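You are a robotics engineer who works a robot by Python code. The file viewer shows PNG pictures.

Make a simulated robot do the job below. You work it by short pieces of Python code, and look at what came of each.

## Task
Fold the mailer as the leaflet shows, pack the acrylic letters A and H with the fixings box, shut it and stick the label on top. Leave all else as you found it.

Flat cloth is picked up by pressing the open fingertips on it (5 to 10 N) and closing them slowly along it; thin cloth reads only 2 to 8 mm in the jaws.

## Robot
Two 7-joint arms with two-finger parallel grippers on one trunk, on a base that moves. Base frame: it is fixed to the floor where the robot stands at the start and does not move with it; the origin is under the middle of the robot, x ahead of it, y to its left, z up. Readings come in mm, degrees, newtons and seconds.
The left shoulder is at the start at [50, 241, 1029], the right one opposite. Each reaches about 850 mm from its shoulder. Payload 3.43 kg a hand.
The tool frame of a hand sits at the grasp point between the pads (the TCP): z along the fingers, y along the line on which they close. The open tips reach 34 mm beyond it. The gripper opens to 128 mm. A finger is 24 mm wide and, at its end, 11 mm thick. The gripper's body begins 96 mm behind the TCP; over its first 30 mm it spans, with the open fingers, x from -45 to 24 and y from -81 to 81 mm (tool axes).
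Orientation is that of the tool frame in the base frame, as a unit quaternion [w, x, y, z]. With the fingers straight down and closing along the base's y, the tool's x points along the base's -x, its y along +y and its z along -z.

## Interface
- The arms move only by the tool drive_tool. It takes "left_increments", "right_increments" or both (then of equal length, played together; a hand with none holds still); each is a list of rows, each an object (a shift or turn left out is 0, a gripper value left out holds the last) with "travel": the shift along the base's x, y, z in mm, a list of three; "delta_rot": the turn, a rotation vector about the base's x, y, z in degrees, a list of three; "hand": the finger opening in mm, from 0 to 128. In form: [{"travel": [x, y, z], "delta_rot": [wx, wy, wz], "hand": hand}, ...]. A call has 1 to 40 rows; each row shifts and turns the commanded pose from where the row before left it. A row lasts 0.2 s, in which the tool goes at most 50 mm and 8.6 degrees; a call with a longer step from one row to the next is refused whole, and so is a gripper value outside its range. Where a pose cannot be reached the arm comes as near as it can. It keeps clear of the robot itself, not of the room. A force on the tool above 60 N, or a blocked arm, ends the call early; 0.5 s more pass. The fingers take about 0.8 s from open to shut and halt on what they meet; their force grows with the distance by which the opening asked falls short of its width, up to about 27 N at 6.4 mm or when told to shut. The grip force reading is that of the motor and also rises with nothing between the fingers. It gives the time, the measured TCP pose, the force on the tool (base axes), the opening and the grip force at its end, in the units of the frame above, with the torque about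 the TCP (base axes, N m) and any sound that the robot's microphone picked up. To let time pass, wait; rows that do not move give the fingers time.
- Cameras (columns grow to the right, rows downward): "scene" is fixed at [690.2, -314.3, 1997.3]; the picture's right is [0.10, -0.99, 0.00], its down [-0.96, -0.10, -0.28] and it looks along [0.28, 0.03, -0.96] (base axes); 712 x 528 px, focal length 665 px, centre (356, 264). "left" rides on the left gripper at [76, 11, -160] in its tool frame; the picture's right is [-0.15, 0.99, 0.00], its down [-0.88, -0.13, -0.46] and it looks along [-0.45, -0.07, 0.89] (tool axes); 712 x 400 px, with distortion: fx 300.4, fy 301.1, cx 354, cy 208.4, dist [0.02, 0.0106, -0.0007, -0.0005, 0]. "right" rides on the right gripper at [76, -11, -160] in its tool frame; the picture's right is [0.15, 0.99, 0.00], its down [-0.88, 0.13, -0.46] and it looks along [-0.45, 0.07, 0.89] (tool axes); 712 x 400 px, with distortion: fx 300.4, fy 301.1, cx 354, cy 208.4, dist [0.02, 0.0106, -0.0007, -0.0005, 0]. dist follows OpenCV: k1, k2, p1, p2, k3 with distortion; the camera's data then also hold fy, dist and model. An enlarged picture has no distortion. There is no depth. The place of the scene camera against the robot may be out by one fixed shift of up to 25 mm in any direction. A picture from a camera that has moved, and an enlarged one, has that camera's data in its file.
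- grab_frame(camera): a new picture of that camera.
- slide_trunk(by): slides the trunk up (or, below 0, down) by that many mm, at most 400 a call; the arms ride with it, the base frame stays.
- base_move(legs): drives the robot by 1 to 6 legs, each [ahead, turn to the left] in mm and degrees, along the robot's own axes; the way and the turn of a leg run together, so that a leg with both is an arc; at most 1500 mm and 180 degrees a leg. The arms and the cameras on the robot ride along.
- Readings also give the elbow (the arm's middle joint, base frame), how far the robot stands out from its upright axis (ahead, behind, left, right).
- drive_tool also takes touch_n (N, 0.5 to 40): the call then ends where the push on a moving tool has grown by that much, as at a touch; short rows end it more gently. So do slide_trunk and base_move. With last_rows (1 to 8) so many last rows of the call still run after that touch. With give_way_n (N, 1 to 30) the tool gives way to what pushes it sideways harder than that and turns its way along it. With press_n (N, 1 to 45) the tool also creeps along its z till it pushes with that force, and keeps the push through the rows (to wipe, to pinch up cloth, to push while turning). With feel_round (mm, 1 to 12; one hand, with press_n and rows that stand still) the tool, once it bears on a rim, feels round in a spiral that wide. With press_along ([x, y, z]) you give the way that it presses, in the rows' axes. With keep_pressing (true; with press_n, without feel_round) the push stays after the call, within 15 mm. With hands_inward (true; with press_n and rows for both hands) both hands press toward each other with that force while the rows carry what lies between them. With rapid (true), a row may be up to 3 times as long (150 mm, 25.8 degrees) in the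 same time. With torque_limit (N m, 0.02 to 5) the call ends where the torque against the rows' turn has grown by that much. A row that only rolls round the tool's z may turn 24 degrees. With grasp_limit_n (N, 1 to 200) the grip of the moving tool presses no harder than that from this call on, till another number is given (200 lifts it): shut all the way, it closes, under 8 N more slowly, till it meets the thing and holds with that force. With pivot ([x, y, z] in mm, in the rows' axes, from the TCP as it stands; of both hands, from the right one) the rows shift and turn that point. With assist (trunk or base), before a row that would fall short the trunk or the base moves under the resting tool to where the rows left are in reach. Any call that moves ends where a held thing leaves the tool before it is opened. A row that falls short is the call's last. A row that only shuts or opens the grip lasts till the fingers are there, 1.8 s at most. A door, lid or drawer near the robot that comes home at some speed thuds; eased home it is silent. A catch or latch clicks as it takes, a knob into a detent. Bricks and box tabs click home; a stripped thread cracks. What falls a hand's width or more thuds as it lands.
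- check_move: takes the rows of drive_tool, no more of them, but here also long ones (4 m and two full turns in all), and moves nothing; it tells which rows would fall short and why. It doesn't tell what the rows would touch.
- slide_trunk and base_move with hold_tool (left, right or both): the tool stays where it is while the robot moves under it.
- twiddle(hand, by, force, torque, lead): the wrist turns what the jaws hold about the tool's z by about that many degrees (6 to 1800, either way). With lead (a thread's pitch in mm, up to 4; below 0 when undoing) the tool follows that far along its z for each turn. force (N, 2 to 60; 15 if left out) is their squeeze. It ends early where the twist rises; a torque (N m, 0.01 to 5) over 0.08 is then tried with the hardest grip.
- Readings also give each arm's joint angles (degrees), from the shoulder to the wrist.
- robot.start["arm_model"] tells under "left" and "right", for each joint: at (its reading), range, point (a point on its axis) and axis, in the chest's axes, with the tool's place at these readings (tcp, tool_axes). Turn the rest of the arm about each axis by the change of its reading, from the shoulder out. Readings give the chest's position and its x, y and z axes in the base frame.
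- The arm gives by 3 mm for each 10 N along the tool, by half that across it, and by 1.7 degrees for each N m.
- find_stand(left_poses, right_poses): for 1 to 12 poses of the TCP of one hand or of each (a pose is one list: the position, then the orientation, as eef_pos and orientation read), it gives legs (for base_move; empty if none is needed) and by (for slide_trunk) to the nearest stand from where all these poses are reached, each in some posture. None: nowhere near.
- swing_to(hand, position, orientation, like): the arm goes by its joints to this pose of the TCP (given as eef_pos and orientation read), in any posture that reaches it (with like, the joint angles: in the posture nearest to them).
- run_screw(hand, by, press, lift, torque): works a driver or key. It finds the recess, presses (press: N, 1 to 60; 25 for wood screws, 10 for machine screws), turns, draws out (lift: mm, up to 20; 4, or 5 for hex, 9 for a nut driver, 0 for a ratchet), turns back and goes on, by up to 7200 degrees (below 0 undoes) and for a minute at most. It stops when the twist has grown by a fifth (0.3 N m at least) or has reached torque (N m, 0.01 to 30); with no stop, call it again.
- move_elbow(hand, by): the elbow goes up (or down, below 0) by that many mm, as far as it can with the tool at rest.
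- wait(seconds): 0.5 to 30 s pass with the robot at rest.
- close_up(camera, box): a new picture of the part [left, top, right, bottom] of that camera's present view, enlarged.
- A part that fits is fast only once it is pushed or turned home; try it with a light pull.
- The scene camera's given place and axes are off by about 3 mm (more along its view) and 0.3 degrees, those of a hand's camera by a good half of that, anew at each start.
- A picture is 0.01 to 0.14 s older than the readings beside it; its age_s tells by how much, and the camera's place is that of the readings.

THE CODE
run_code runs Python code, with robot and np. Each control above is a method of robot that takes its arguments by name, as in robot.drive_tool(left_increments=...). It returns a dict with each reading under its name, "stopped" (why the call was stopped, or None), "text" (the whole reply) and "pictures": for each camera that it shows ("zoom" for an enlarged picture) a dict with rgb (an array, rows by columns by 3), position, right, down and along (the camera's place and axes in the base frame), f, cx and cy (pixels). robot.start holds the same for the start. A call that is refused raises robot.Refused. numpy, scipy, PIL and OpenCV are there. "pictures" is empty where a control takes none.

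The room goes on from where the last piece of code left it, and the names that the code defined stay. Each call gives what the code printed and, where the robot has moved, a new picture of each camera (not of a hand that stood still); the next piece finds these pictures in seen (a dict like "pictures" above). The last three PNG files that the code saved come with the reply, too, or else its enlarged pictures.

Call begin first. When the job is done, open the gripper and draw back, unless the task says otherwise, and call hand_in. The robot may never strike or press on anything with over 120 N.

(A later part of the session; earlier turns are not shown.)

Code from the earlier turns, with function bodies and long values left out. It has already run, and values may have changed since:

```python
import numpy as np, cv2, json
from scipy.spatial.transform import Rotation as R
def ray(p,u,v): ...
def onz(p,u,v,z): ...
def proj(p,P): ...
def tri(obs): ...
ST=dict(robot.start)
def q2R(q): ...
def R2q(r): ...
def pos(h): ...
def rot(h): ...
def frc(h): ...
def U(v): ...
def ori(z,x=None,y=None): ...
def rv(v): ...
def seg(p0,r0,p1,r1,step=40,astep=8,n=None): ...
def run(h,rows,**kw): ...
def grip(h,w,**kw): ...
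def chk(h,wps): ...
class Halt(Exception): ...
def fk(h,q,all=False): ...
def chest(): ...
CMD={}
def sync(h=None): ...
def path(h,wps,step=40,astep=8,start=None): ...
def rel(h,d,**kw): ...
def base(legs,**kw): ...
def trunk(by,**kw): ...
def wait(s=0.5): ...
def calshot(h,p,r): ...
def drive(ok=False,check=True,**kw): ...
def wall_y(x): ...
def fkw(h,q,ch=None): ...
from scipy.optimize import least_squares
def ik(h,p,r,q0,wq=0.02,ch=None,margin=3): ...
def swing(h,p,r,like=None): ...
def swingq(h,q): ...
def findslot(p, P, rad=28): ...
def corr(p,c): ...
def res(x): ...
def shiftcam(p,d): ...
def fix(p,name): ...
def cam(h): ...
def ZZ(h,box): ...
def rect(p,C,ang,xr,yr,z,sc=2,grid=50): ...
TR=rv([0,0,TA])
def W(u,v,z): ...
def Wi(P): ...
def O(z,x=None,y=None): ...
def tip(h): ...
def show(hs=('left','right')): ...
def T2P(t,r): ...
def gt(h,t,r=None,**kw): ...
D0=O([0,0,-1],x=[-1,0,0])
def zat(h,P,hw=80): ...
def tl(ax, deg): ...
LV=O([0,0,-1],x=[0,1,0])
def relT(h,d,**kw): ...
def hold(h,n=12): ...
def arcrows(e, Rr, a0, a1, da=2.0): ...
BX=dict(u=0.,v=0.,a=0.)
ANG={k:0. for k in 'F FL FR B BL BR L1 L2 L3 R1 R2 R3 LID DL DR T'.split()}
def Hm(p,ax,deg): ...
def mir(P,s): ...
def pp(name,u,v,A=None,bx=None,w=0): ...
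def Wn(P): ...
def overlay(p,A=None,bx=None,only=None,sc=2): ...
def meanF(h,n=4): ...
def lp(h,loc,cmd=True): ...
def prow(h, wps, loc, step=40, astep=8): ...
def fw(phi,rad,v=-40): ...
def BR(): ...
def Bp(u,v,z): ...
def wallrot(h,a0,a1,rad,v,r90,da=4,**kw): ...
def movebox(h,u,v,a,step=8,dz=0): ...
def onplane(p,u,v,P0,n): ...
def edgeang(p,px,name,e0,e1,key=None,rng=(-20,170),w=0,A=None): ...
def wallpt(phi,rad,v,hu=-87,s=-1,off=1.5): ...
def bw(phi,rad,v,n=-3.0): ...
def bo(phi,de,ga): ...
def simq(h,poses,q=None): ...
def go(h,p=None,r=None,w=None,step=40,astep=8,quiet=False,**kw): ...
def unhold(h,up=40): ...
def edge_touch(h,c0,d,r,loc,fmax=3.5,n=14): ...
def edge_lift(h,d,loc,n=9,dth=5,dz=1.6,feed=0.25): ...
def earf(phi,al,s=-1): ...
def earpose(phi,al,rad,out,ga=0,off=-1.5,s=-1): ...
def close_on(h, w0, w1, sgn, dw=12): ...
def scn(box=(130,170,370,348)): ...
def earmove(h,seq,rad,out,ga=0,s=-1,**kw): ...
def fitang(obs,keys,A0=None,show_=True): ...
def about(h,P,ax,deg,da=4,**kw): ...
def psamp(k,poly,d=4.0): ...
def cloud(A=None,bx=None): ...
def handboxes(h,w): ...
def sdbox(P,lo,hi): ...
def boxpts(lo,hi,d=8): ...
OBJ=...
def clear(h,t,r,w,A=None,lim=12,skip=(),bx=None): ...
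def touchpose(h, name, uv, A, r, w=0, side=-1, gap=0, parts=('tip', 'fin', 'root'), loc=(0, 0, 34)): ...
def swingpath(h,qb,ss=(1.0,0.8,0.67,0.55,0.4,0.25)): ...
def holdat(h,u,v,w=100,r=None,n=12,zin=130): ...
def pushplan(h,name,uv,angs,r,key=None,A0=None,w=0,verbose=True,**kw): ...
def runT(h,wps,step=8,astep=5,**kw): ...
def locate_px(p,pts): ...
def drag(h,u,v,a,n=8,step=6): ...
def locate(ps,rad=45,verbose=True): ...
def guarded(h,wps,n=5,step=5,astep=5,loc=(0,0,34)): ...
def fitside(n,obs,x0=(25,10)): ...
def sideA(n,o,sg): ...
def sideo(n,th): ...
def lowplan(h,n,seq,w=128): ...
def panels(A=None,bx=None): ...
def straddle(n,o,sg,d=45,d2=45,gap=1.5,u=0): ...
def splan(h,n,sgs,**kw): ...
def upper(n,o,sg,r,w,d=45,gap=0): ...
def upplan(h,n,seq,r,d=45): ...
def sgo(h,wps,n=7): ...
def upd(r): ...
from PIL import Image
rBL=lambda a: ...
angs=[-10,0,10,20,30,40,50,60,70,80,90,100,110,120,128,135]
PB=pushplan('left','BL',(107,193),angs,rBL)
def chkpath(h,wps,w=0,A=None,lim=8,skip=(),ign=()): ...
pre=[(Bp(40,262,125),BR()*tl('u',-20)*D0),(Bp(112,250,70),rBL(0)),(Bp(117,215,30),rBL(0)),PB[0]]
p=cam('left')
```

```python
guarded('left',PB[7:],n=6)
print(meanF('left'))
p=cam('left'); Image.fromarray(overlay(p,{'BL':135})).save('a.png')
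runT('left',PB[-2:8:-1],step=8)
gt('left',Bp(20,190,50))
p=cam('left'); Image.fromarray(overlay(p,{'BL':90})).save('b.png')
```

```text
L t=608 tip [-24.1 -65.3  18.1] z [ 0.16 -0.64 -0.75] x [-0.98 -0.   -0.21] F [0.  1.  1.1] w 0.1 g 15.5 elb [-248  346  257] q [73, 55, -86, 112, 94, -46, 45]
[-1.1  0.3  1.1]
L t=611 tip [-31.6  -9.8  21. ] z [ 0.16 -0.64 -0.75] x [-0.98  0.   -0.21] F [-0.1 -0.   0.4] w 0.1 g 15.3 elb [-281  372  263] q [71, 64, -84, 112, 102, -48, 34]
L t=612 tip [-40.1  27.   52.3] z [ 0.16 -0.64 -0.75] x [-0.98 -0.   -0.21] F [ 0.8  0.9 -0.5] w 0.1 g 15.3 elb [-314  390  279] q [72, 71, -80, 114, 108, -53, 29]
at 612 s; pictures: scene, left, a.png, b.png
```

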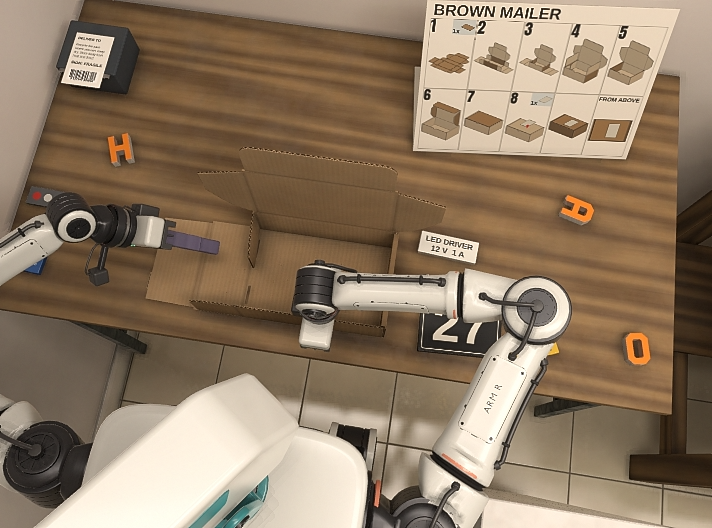

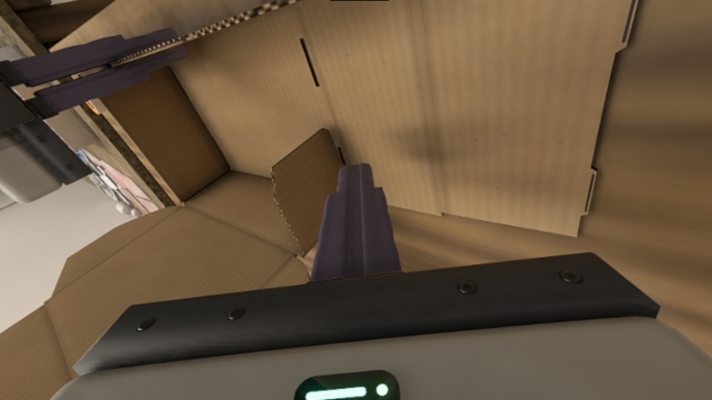

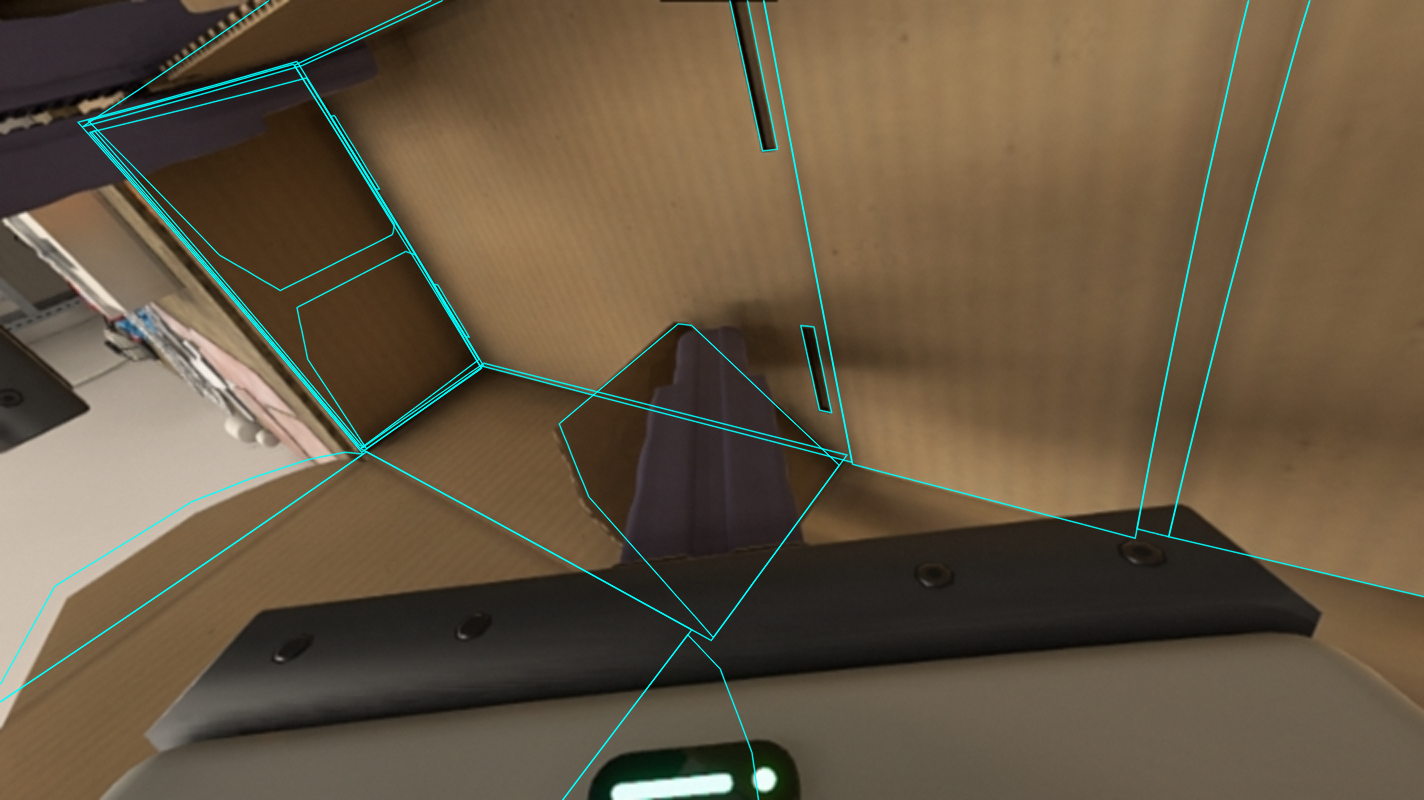

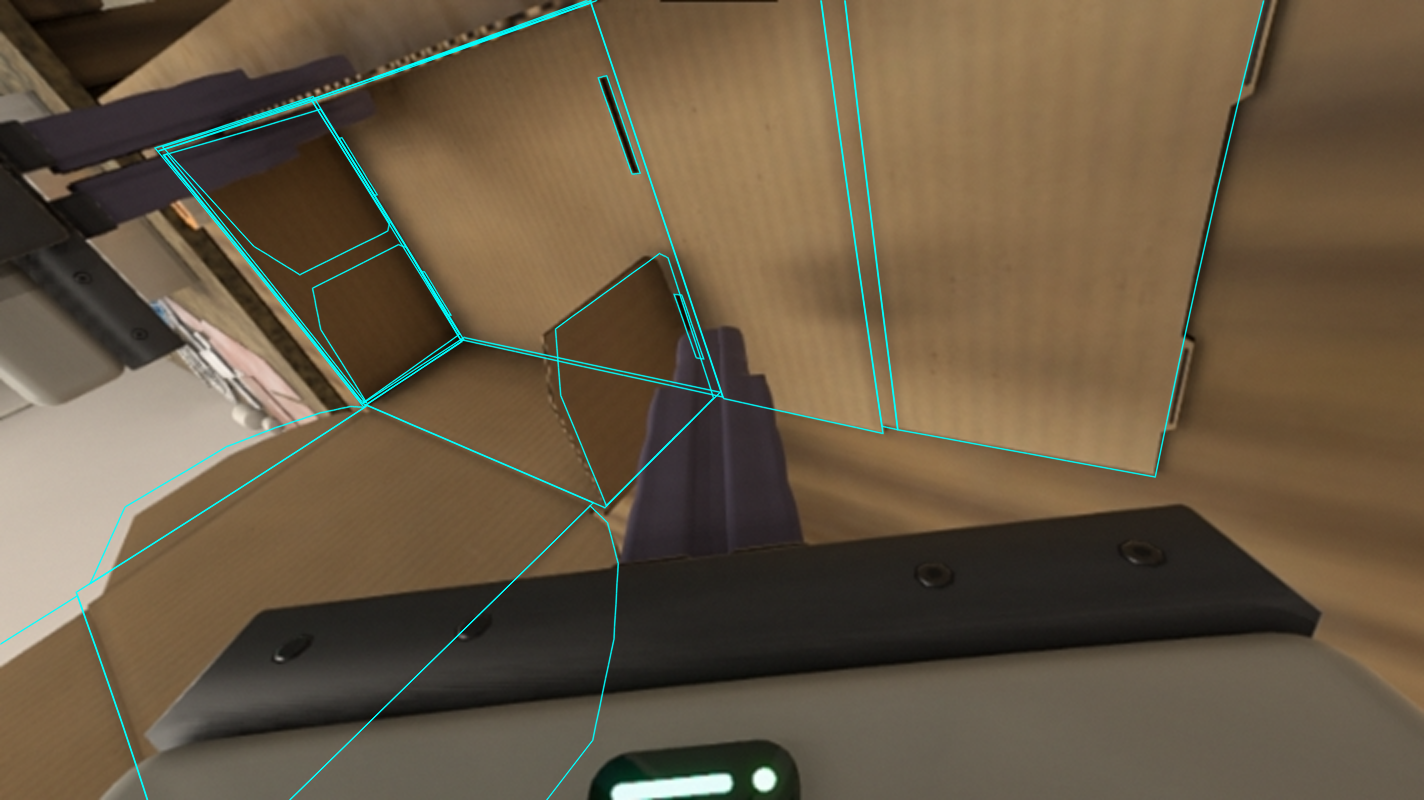

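```python
A=fitang([(p,(545/2,337/2),'BL',157,213),(p,(655/2,258/2),'BL',92,212)],['BL'],A0={'BL':90}); ANG.update(A)
rFL=BR()*tl('v',3)*tl('u',-18)*D0
angs=[-10,0,10,20,30,40,50,60,70,80,90,100,110,120,127,132]
PF=pushplan('left','FL',(-107,193),angs,rFL)
for a,(t,r) in zip(angs,PF): print(a,rv([0,0,-BX['a']]).apply(t-[BX['u'],BX['v'],0]))
pre=[(Bp(-10,200,110),BR()*tl('u',-18)*D0),(Bp(-60,190,120),BR()*tl('u',-10)*D0),(Bp(-116,190,120),BR()*tl('u',-10)*D0),(Bp(-116,190,60),rFL),PF[0]]
chkpath('left',pre+PF[3::3],ign=('FL/tip',))
```

```text
{'BL': 93.8} [ 0.6 -4.9 -0.6 -2.5]
-10 [-118.2  188.6   17.9]
0 [-104.4  193.    17.9]
10 [-92.5 194.8  18. ]
20 [-81.7 194.9  18. ]
30 [-71.1 193.1  18.1]
40 [-60.1 189.   18.1]
50 [-49.9 182.7  18.1]
60 [-41.6 175.6  18.2]
70 [-33.8 165.   18.2]
80 [-28.5 154.2  18.2]
90 [-25.3 142.1  18.2]
100 [-24.  132.6  18.2]
110 [-24.2 122.7  18.2]
120 [-26.3 112.3  18.2]
127 [-28.5 105.5  18.2]
132 [-30.1 101.4  18.2]
[-71.  37. 110.] [ 91  58 -80 114 104 -84  57] err 0.0 elb [-251.  357.  317.] {}
[-121.   27.  120.] [ 96  55 -81 124 104 -90  71] err 0.0 elb [-238.  346.  334.] {}
[-177.   27.  120.] [ 97  59 -80 136 106 -89  79] err 0.0 elb [-256.  360.  336.] {}
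[-177.   27.   60.] [ 86  67 -85 136 100 -77  68] err 0.0 elb [-292.  382.  304.] {}
[-179.   25.   18.] [ 81  67 -89 135  92 -72  68] err 0.0 elb [-292.  381.  290.] {}
[-142.   32.   18.] [ 81  64 -88 128  94 -73  62] err 0.0 elb [-280.  375.  289.] {'FL/fin-': -4.3, 'FL/fin+': -6.1}
[-111.   20.   18.] [ 82  59 -88 121  95 -74  61] err 0.0 elb [-255.  359.  287.] {}
[-89.  -9.  18.] [ 82  52 -88 116  95 -74  63] err 0.0 elb [-226.  335.  284.] {}
[-85. -40.  18.] [ 83  46 -88 114  94 -73  67] err 0.0 elb [-204.  313.  282.] {}
[-90. -61.  18.] [ 83  43 -88 114  92 -73  71] err 0.0 elb [-192.  300.  281.] {}
elbow v range 300.0 386.0
at 612 s; pictures: none, as the robot has not moved
```

```python
runT('left',pre[:3],step=25)
guarded('left',pre[3:],n=4,step=8)
guarded('left',PF[1:],n=6)
print(meanF('left'))
p=cam('left'); Image.fromarray(overlay(p,{'FL':132})).save('a.png')
runT('left',PF[-2:8:-1],step=8)
gt('left',Bp(-10,185,60))
gt('left',Bp(20,175,110),BR()*tl('u',-10)*D0)
p=cam('left'); Image.fromarray(overlay(p,{'FL':90})).save('b.png')
```

```text
L t=615 tip [-176.5   28.3  121. ] z [ 0.   -0.17 -0.98] x [-1. -0. -0.] F [-0.4 -0.6  0.6] w 0.1 g 15.3 elb [-256  358  339] q [97, 59, -80, 136, 106, -89, 78]
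L t=619 tip [-179.3   26.7   18.9] z [-0.05 -0.3  -0.95] x [-1.   -0.01  0.05] F [-0.2 -0.2  0.2] w 0.1 g 15.2 elb [-294  383  288] q [79, 67, -87, 135, 91, -73, 68]
L t=628 tip [-90.  -61.4  19.9] z [-0.05 -0.3  -0.95] x [-1.   -0.01  0.05] F [0.6 1.2 0.1] w 0.1 g 15.2 elb [-192  298  284] q [82, 42, -88, 114, 91, -74, 71]
[ 0.   1.4 -0.8]
L t=631 tip [-88.6  -7.4  18.7] z [-0.04 -0.3  -0.95] x [-1.   -0.01  0.05] F [-0.5  0.5  0.3] w 0.1 g 15.8 elb [-226  337  285] q [80, 52, -87, 115, 93, -74, 63]
L t=632 tip [-70.7  23.4  62. ] z [-0.05 -0.31 -0.95] x [-1.   -0.    0.06] F [-0.7 -0.2  0.2] w 0.1 g 15.4 elb [-236  346  295] q [86, 54, -82, 112, 101, -81, 57]
L t=633 tip [-40.3  14.4 112.2] z [-0.   -0.17 -0.99] x [-1.  0.  0.] F [-0.9 -0.1 -0.5] w 0.1 g 15.4 elb [-196  311  325] q [94, 45, -81, 106, 100, -91, 62]
at 633 s; pictures: scene, left, a.png, b.png
```

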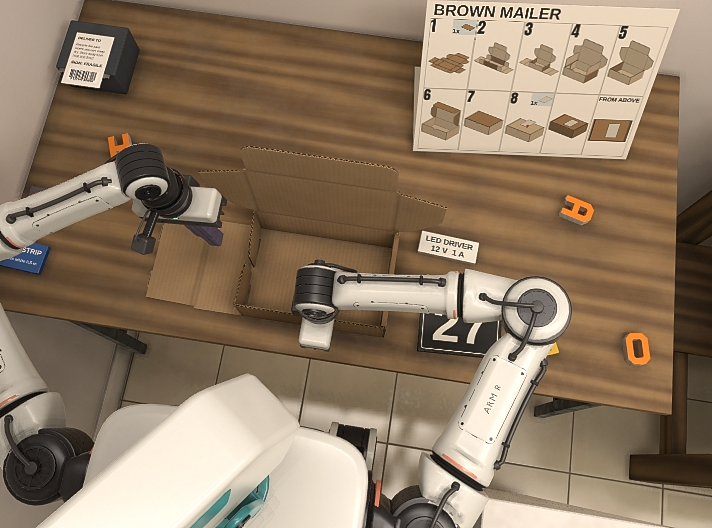

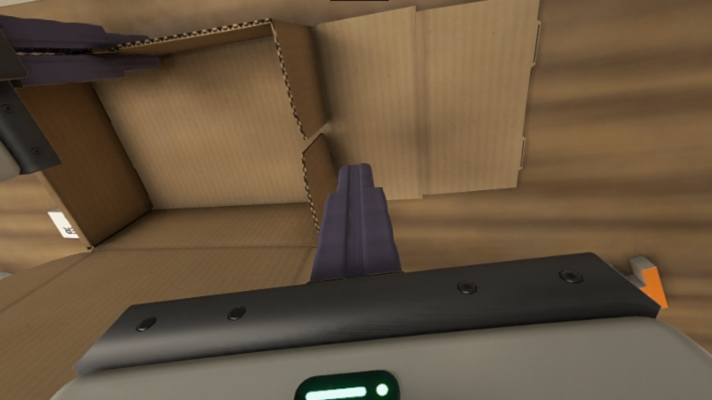

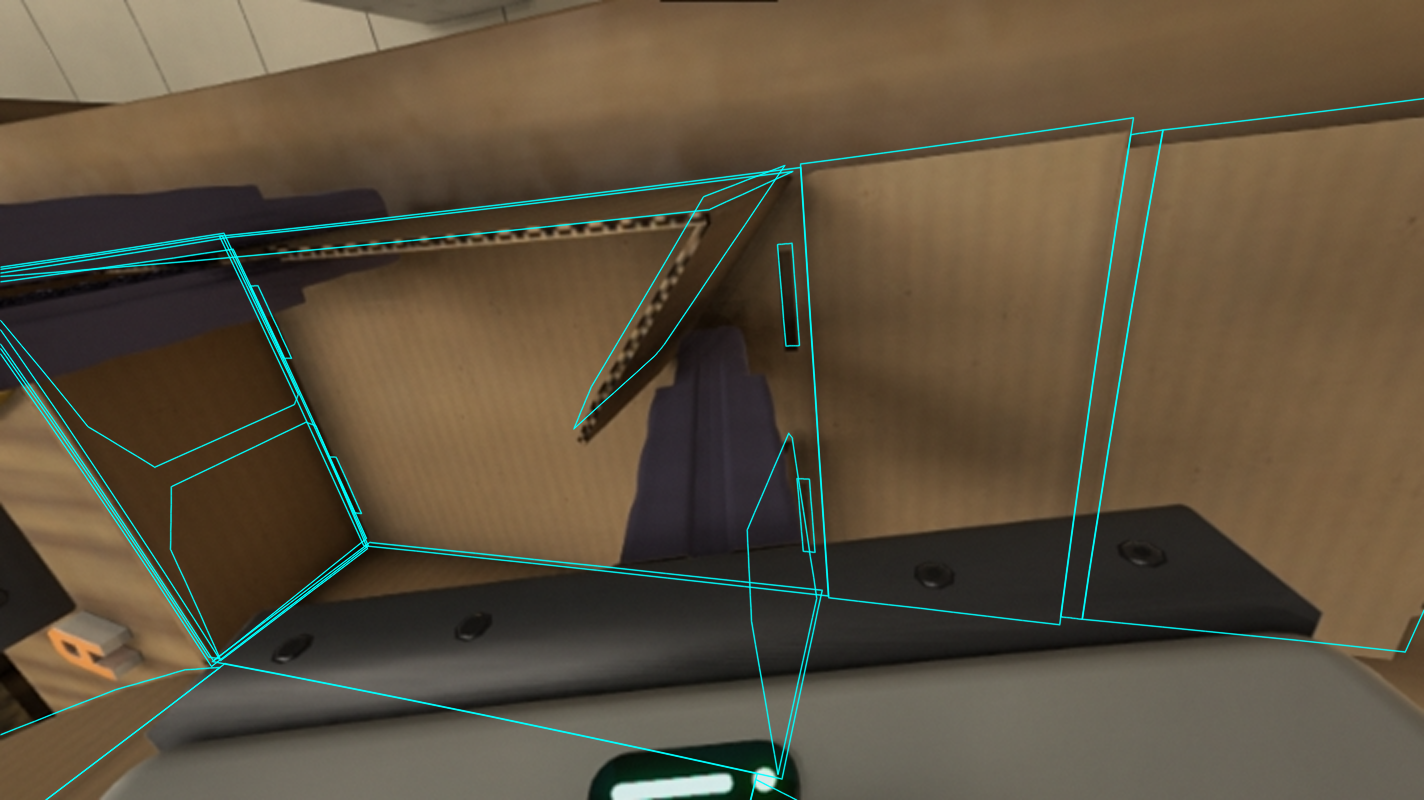

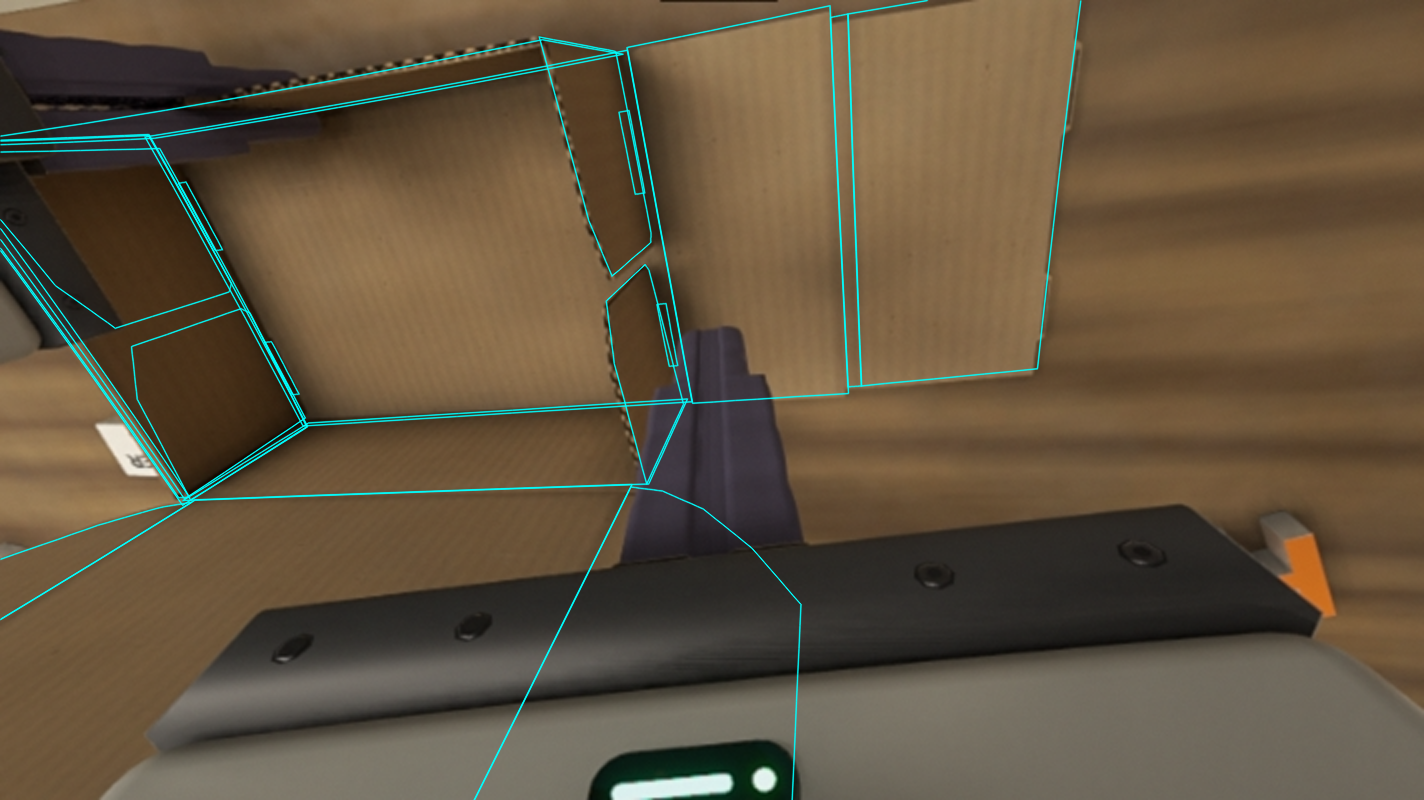

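```python
ANG['FL']=90
wp=[(Bp(20,260,130),BR()*D0),(Bp(76,305,130),BR()*tl('u',-10)*LV)]
chkpath('left',wp)
runT('left',wp,step=30,astep=8)
p=cam('left'); Image.fromarray(overlay(p)).save('a.png')
z=zat('left',W(*Bp(87,140,110)),hw=110); Image.fromarray(overlay(z)).save('b.png')
```

```text
[-41.  97. 130.] [  98   50  -83  105   98 -101   56] err 0.0 elb [-222.  329.  339.] {}
[ 15. 143. 130.] [ 93  54 -78  88  99 -98 -53] err 0.0 elb [-234.  341.  321.] {}
elbow v range 313.0 345.0
L t=636 tip [ 16.6 142.6 130.5] z [-0.   -0.17 -0.98] x [ 0.    0.98 -0.17] F [-0.4  0.4 -0.1] w 0.1 g 15.7 elb [-234  342  322] q [93, 53, -78, 88, 100, -98, -53]
at 636 s; pictures: scene, left, a.png, b.png
```

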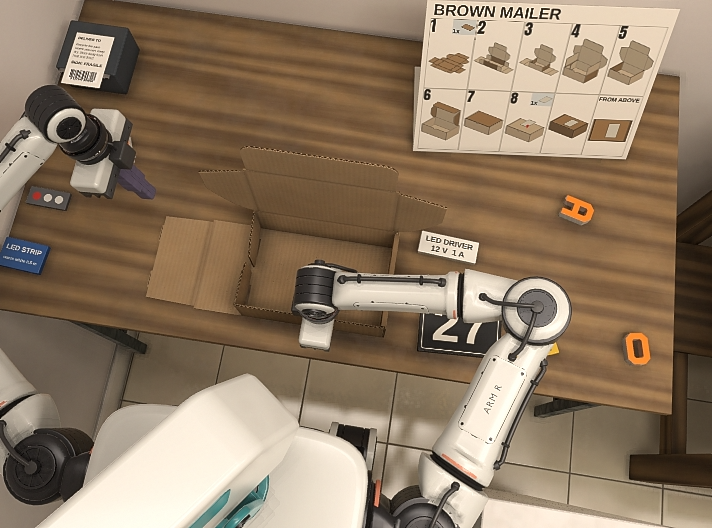

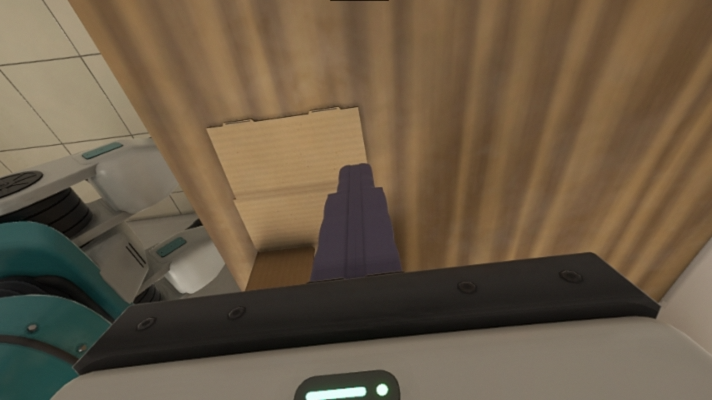

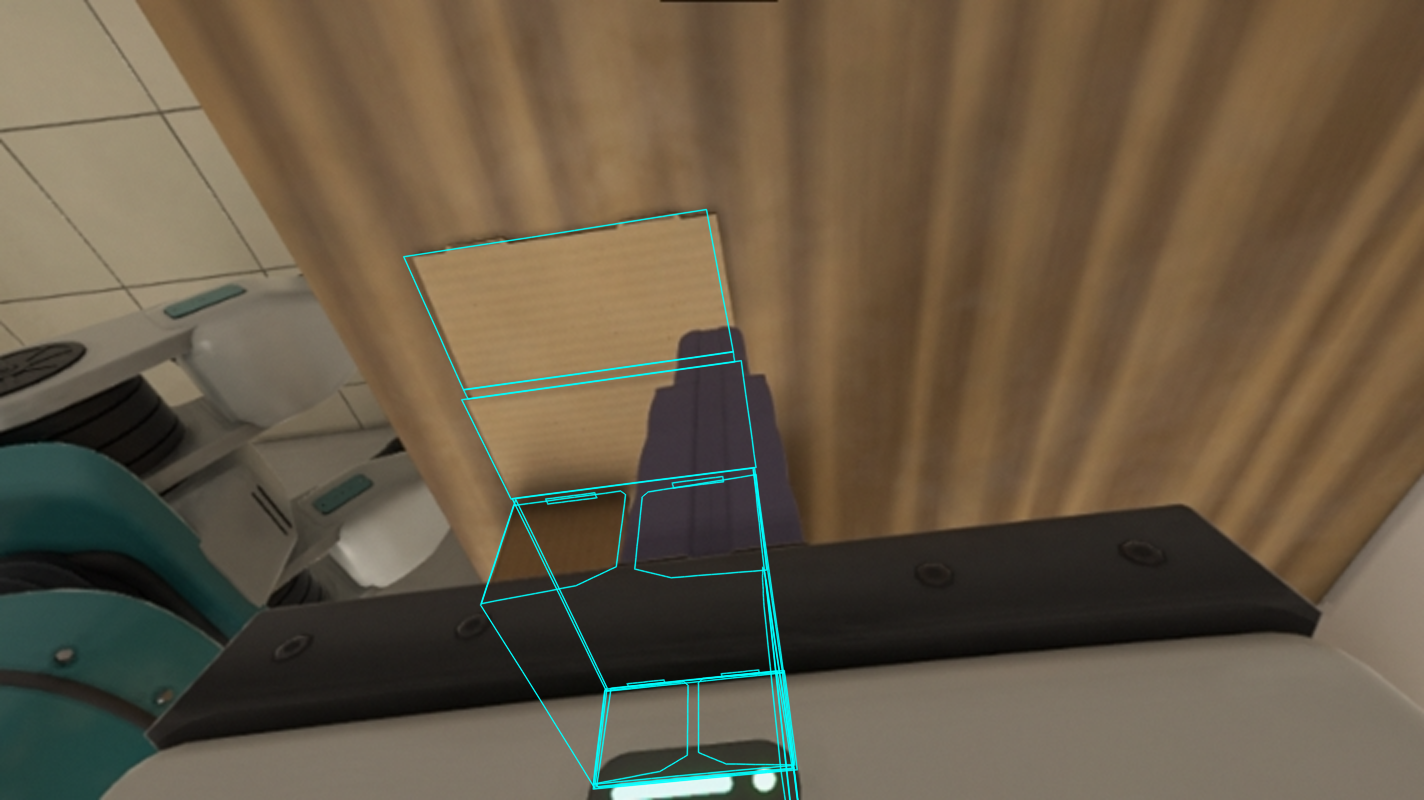

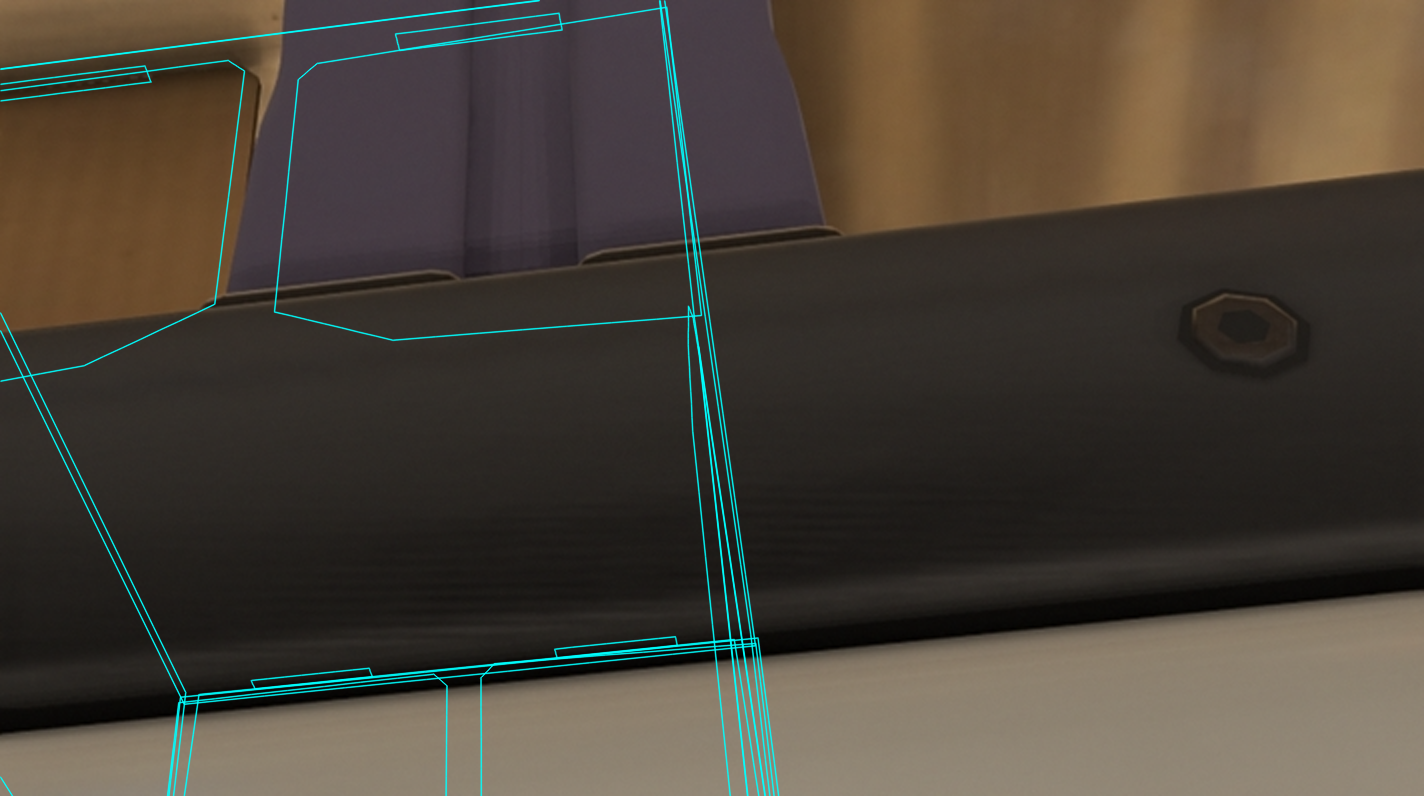

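```python
def fitbox(obs,keys=('u','v','a'),akeys=()):
    def f(x):
        bx={**BX,**dict(zip(keys,x))}; A=dict(zip(akeys,x[len(keys):]))
        return np.concatenate([proj(p,Wn(pp(n,u,v,A,bx)))[0]-np.array(px) for p,px,n,u,v in obs])
    s=least_squares(f,[BX[k] for k in keys]+[ANG[k] for k in akeys]); print(dict(zip(keys+akeys,np.round(s.x,2).tolist())),s.fun); return dict(zip(keys+akeys,s.x.tolist()))
z=zat('left',W(*Bp(0,250,0)),hw=120); Image.fromarray(overlay(z)).save('a.png')
s=scn((140,135,460,372)); Image.fromarray(overlay(s)).save('b.png')
```

```text
at 636 s; pictures: a.png, b.png
```

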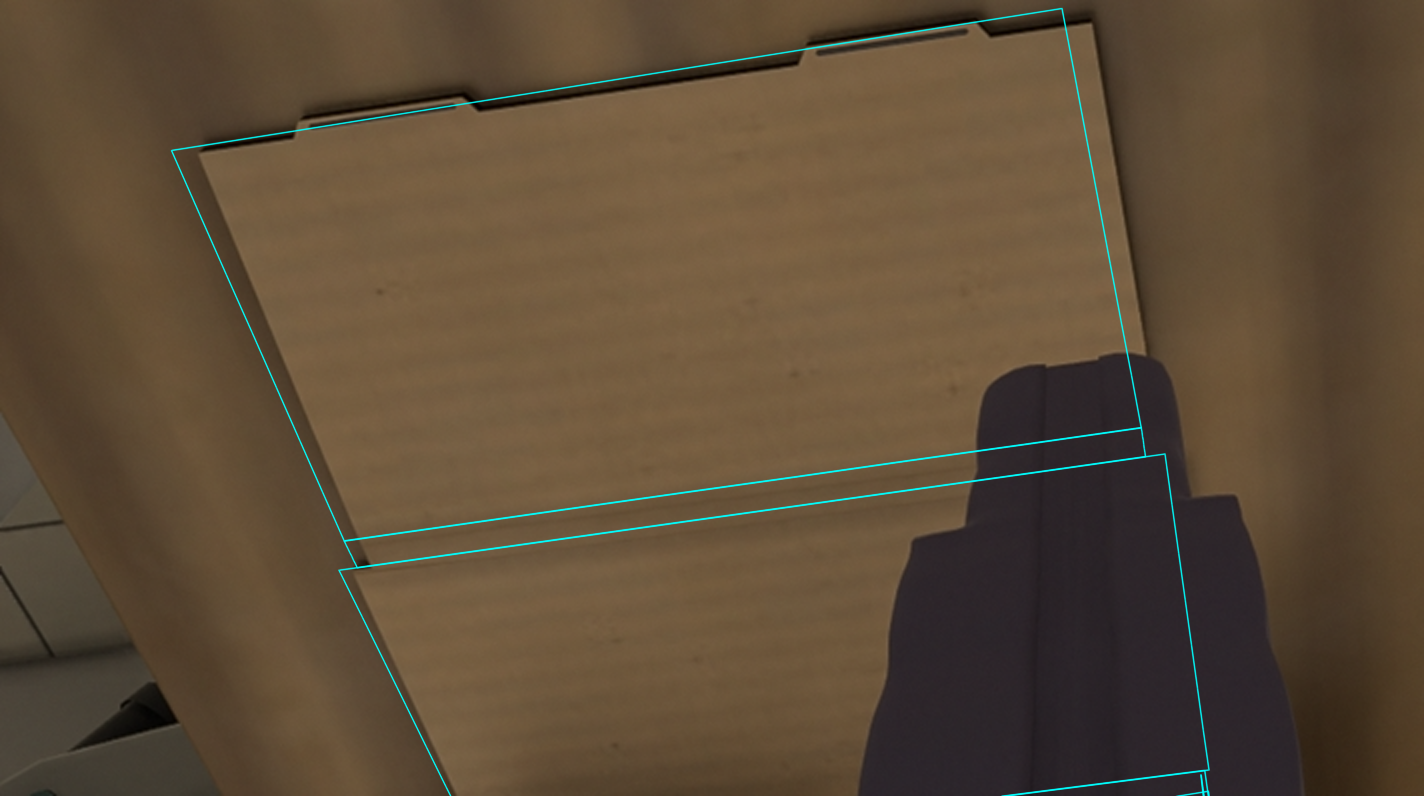

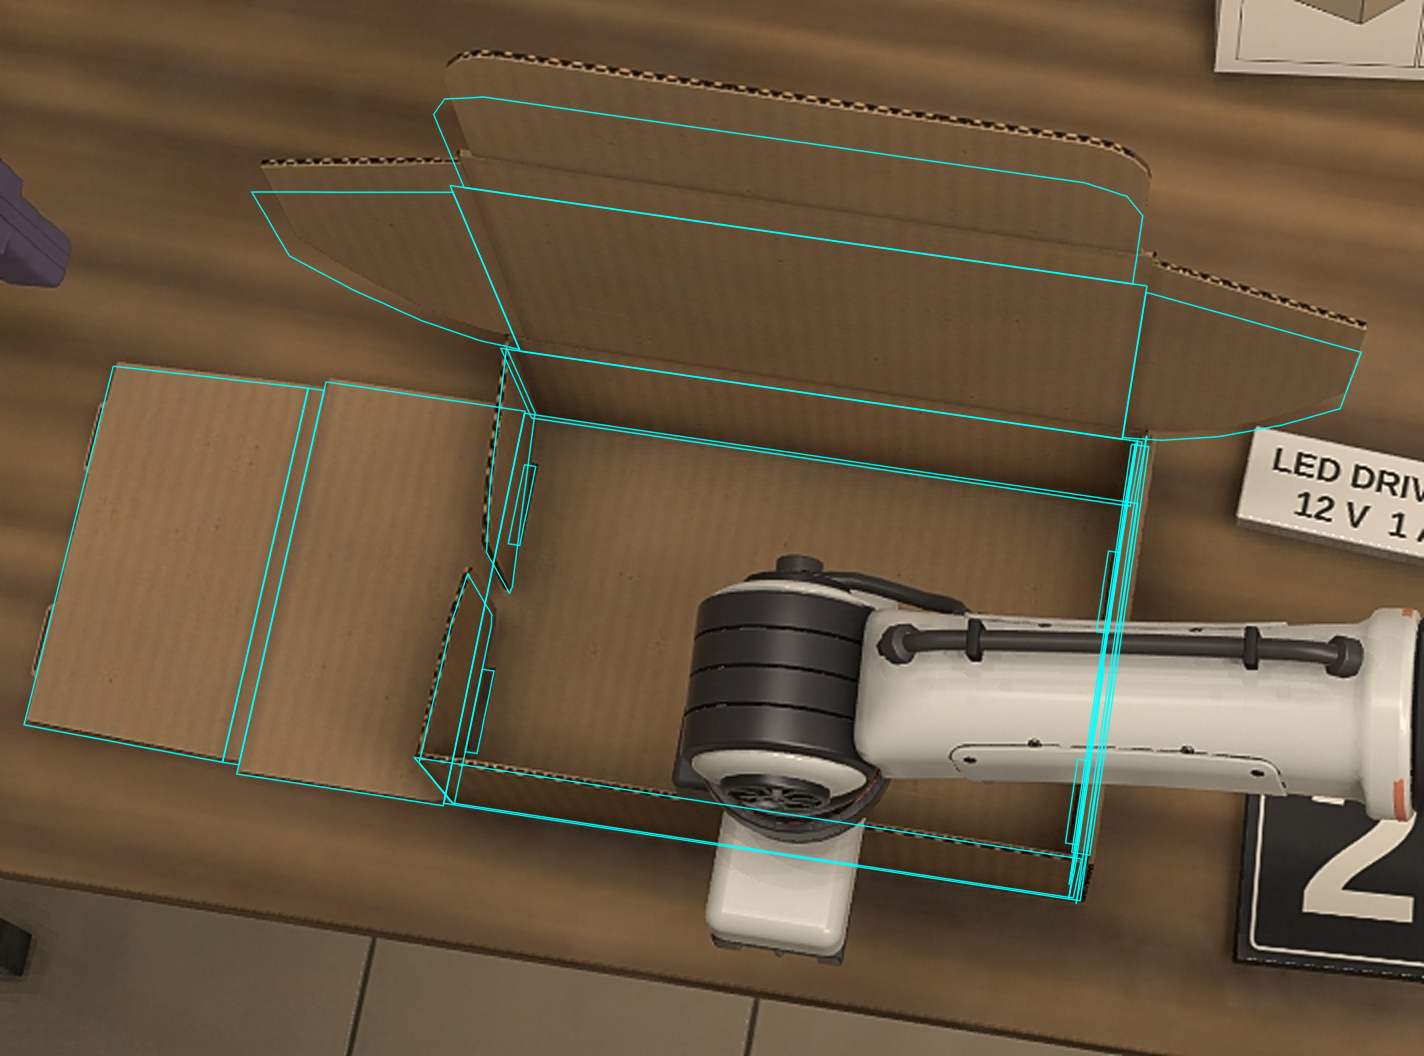

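```python
h2=lambda x,y:(x/2,y/2)
obs=[(z,h2(200,152),'L3',-81,315),(z,h2(1092,21),'L3',81,315),(z,h2(356,571),'L1',-88,222),
     (s,h2(27,720),'L3',-81,315),(s,h2(118,363),'L3',81,315),(s,h2(1082,900),'base',-88,-134),
     (s,h2(461,152),'LID',344,123),(s,h2(1154,254),'LID',344,-123),(s,h2(508,341),'B',175,131),(s,h2(1146,436),'B',175,-131)]
f=fitbox(obs,akeys=('B','LID'))
BX.update({k:f[k] for k in 'uva'}); ANG.update(B=f['B'],LID=f['LID'])
rE=sideo('L',2.5); locE=[0,64,33]
for zz in (60,8):
    t=Bp(0,321,zz)-TR.inv().apply(rE.apply(np.array(locE)-[0,0,34])); print(t,clear('left',t,rE,128))
seq=[(50,0,75,25),(60,3,70,35),(70,8,62,47),(80,18,52,60),(89,36,45,70)]
LP=lowplan('left','L',seq)
tE=Bp(0,321,40)-TR.inv().apply(rE.apply(np.array(locE)-[0,0,34]))
chkpath('left',[(Bp(0,270,120),BR()*D0,128),(tE,rE,128)]+LP,w=128,skip=('L1','L2','L3'))
```

```text
{'u': -57.76, 'v': -164.44, 'a': -0.18, 'B': 90.09, 'LID': -2.8} [-1.6  0.3 -1.9 -2.   0.7  0.3  0.8 -2.8  1.  -3.1  0.2 -0.3  1.3 -0.2  1.8  0.8 -0.2 -0.7  0.8  0.7]
[-57.   92.6  61.8] []
[-57.   92.6   9.8] ['L3/tip+ 9.2', 'table/tip+ 9.5']
[-57. 106. 120.] [  97   54  -84  109   98 -100   57] err 0.0 elb [-235.  341.  335.] {}
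[-57.  93.  42.] [ 89  55 -88 111  91 -89  57] err 0.0 elb [-238.  345.  304.] {}
[-57.  24. 153.] [ 92  58 -76 108 112 -85  53] err 0.0 elb [-251.  355.  319.] {}
[-57.  -3. 179.] [ 90  59 -73 108 118 -79  51] err 0.0 elb [-257.  359.  313.] {}
[-57. -29. 195.] [ 85  61 -70 108 124 -71  46] err 0.0 elb [-268.  366.  299.] {}
[-57. -53. 199.] [ 76  63 -67 109 133 -60  36] err 0.0 elb [-281.  373.  276.] {}
[-57. -75. 192.] [ 67  63 -65 109 140 -53  26] err 0.0 elb [-285.  371.  252.] {}
elbow v range 341.0 373.0
at 636 s; pictures: none, as the robot has not moved
```

```python
print('holder',meanF('right'))
gt('left',Bp(0,270,120),BR()*D0,w=128,quiet=True)
gt('left',tE,rE,step=20)
dL=rv([0,0,BX['a']]).apply([0,-1,0])
F=edge_touch('left',Bp(0,321,0),dL,rE,locE)
show('right')
```

```text
holder [ 0.6 -0.9  6.3]
L t=641 tip [-56.1  94.5  41.6] z [-0.   -0.04 -1.  ] x [-1.  0.  0.] F [-0.4 -0.4  0.1] w 128.1 g 0.1 elb [-236  349  306] q [88, 55, -88, 112, 91, -89, 57]
  >> stopped in row 6 (left hand): the force on the tool changed by as much as was asked; the commanded pose now lies on the row's line, as far along as the tool got
table [-56.5 157.7  -1. ] [-0.6 -0.1  2.2]
9 edge [-56.5 149.3  -0.4] [0.6 4.2 0.9]
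R t=656 tip [-145.9 -193.    20.1] z [ 0. -0. -1.] x [-0. -1.  0.] F [-1.  -4.5  0.3] w 2.5 g 27.2 elb [-146 -483  352] q [99, 24, -103, 119, 93, -78, 4]
at 656 s; pictures: scene, left
```

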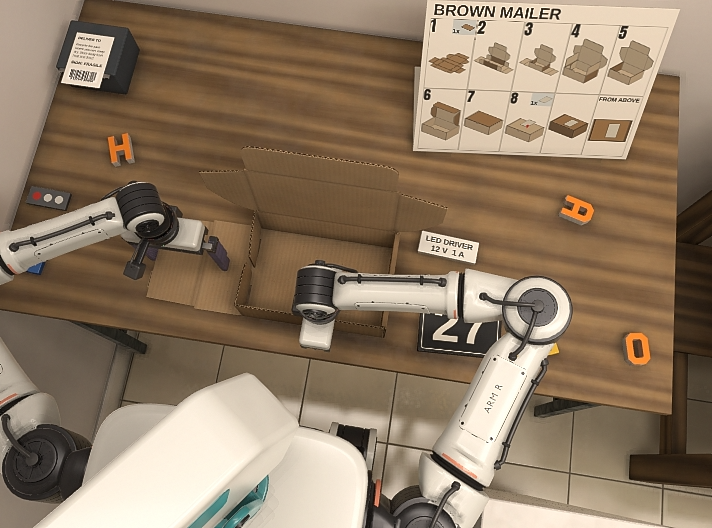

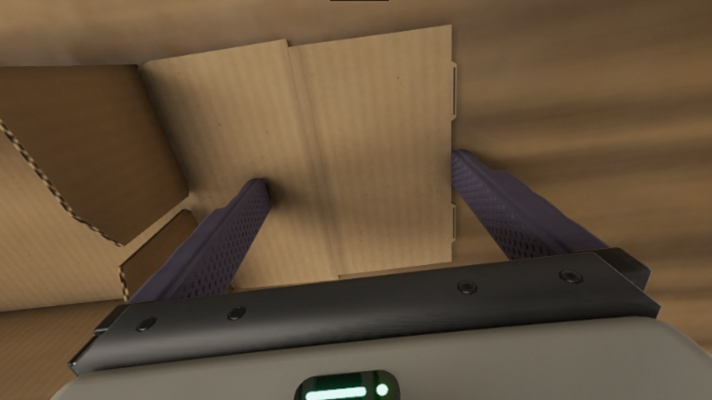

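```python
F=meanF('right'); print(F)
if F[2]<4: relT('right',[0,0,-1.5]); print(meanF('right'))
print(meanF('left'), lp('left',locE,False))
edge_lift('left',dL,locE,n=8,dth=2.5,feed=0.15)
p=cam('left'); Image.fromarray(overlay(p)).save('a.png')
```

```text
[-1.8 -3.1 -0.3]
R t=657 tip [-145.9 -192.9   20. ] z [ 0.  0. -1.] x [-0. -1. -0.] F [-0.7 -4.8  4.1] w 2.5 g 27.1 elb [-146 -489  351] q [99, 24, -103, 119, 93, -78, 4]
[-0.2 -5.1  2.6]
[0.7 5.  0.4] [-56.5 149.3  -0.4]
lift [-55.3 148.7  13.3] [ 1.1  4.4 -0.2]
L t=662 tip [-55.7  88.5  35. ] z [-0.   -0.35 -0.94] x [-1.    0.01 -0.  ] F [ 1.1  4.4 -0.2] w 128.1 g 0.1 elb [-286  377  285] q [80, 65, -82, 109, 101, -76, 42]
at 662 s; pictures: scene, left, a.png
```

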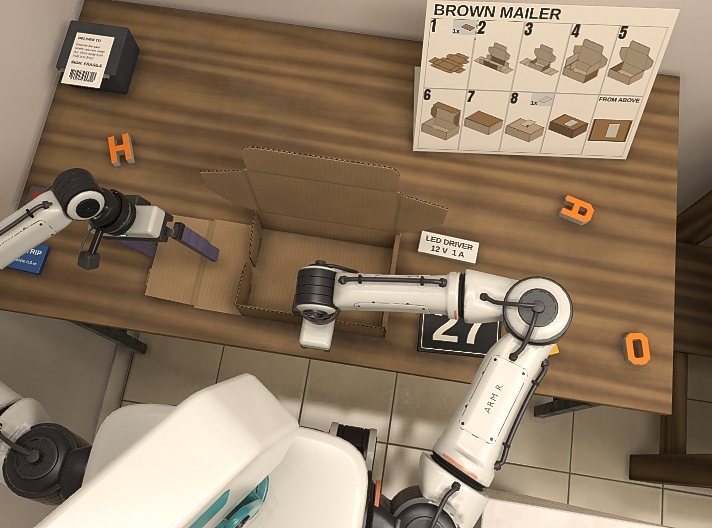

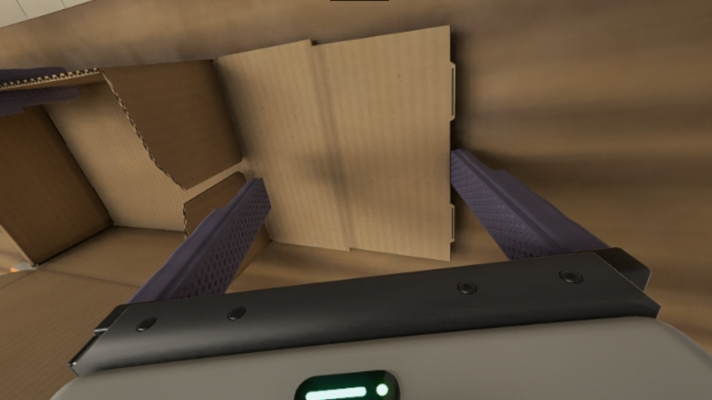

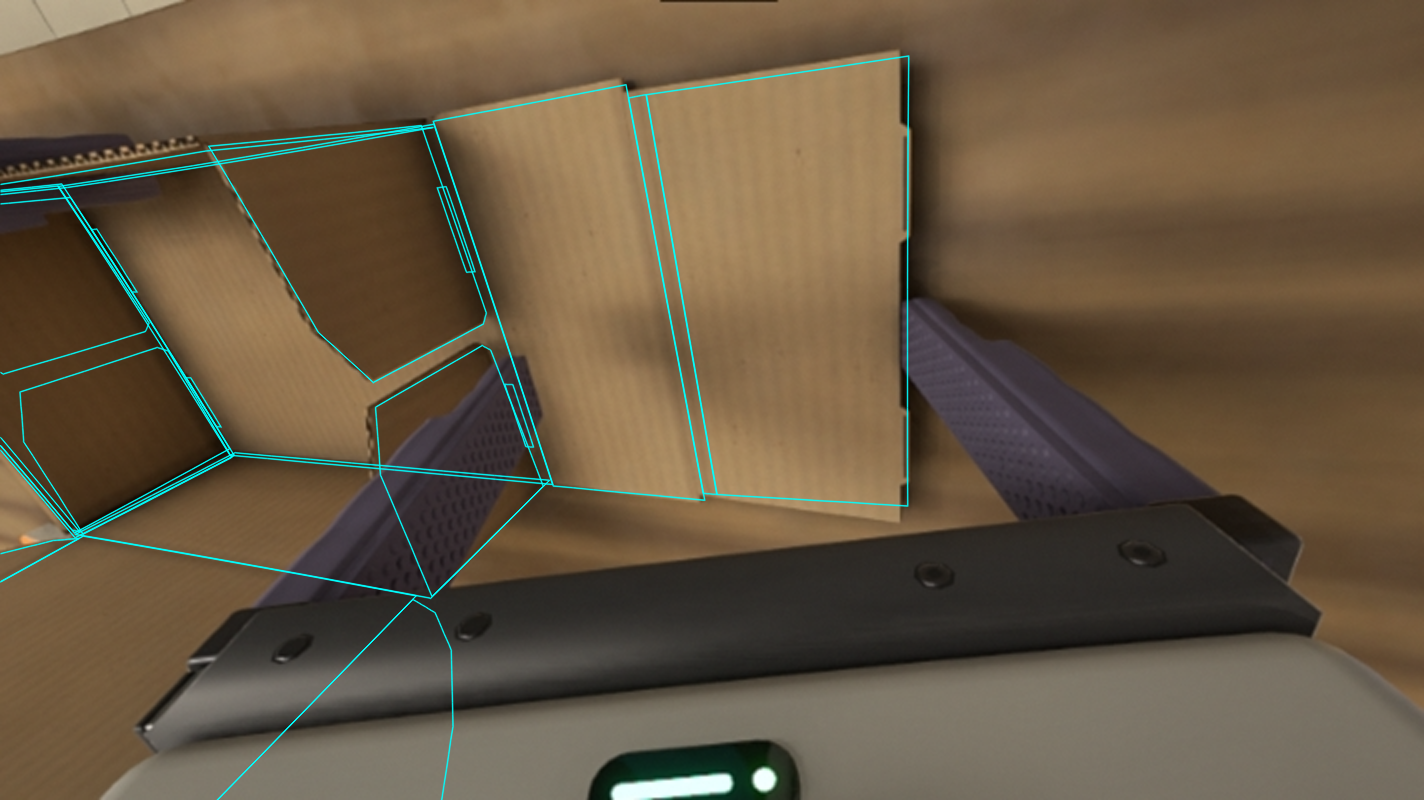

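```python
run('left',arcrows(-dL,89.5,8,28),touch_n=6); print(lp('left',locE,False),meanF('left'))
p=cam('left'); Image.fromarray(overlay(p)).save('a.png')
run('left',arcrows(-dL,89.5,28,50),touch_n=6); print(lp('left',locE,False),meanF('left')); show()
p=cam('left'); Image.fromarray(overlay(p,sideA('L',25,10))).save('b.png')
```

```text
[-56.4 135.5  42.4] [ 0.4 -0.1  0. ]
[-56.9 114.5  68.5] [-0.1  0.5  0.3]
L t=669 tip [-57.4  54.3  90.8] z [-0.   -0.36 -0.93] x [-1.    0.01 -0.  ] F [-0.1  0.5  0.3] w 128.1 g 0.1 elb [-264  364  301] q [85, 61, -78, 110, 104, -82, 49]
R t=669 tip [-146.5 -191.4   20.5] z [ 0.  0. -1.] x [-0. -1. -0.] F [-0.7 -2.   3.5] w 2.5 g 27.1 elb [-146 -485  351] q [99, 24, -103, 119, 93, -78, 4]
at 669 s; pictures: scene, left, a.png, b.png
```

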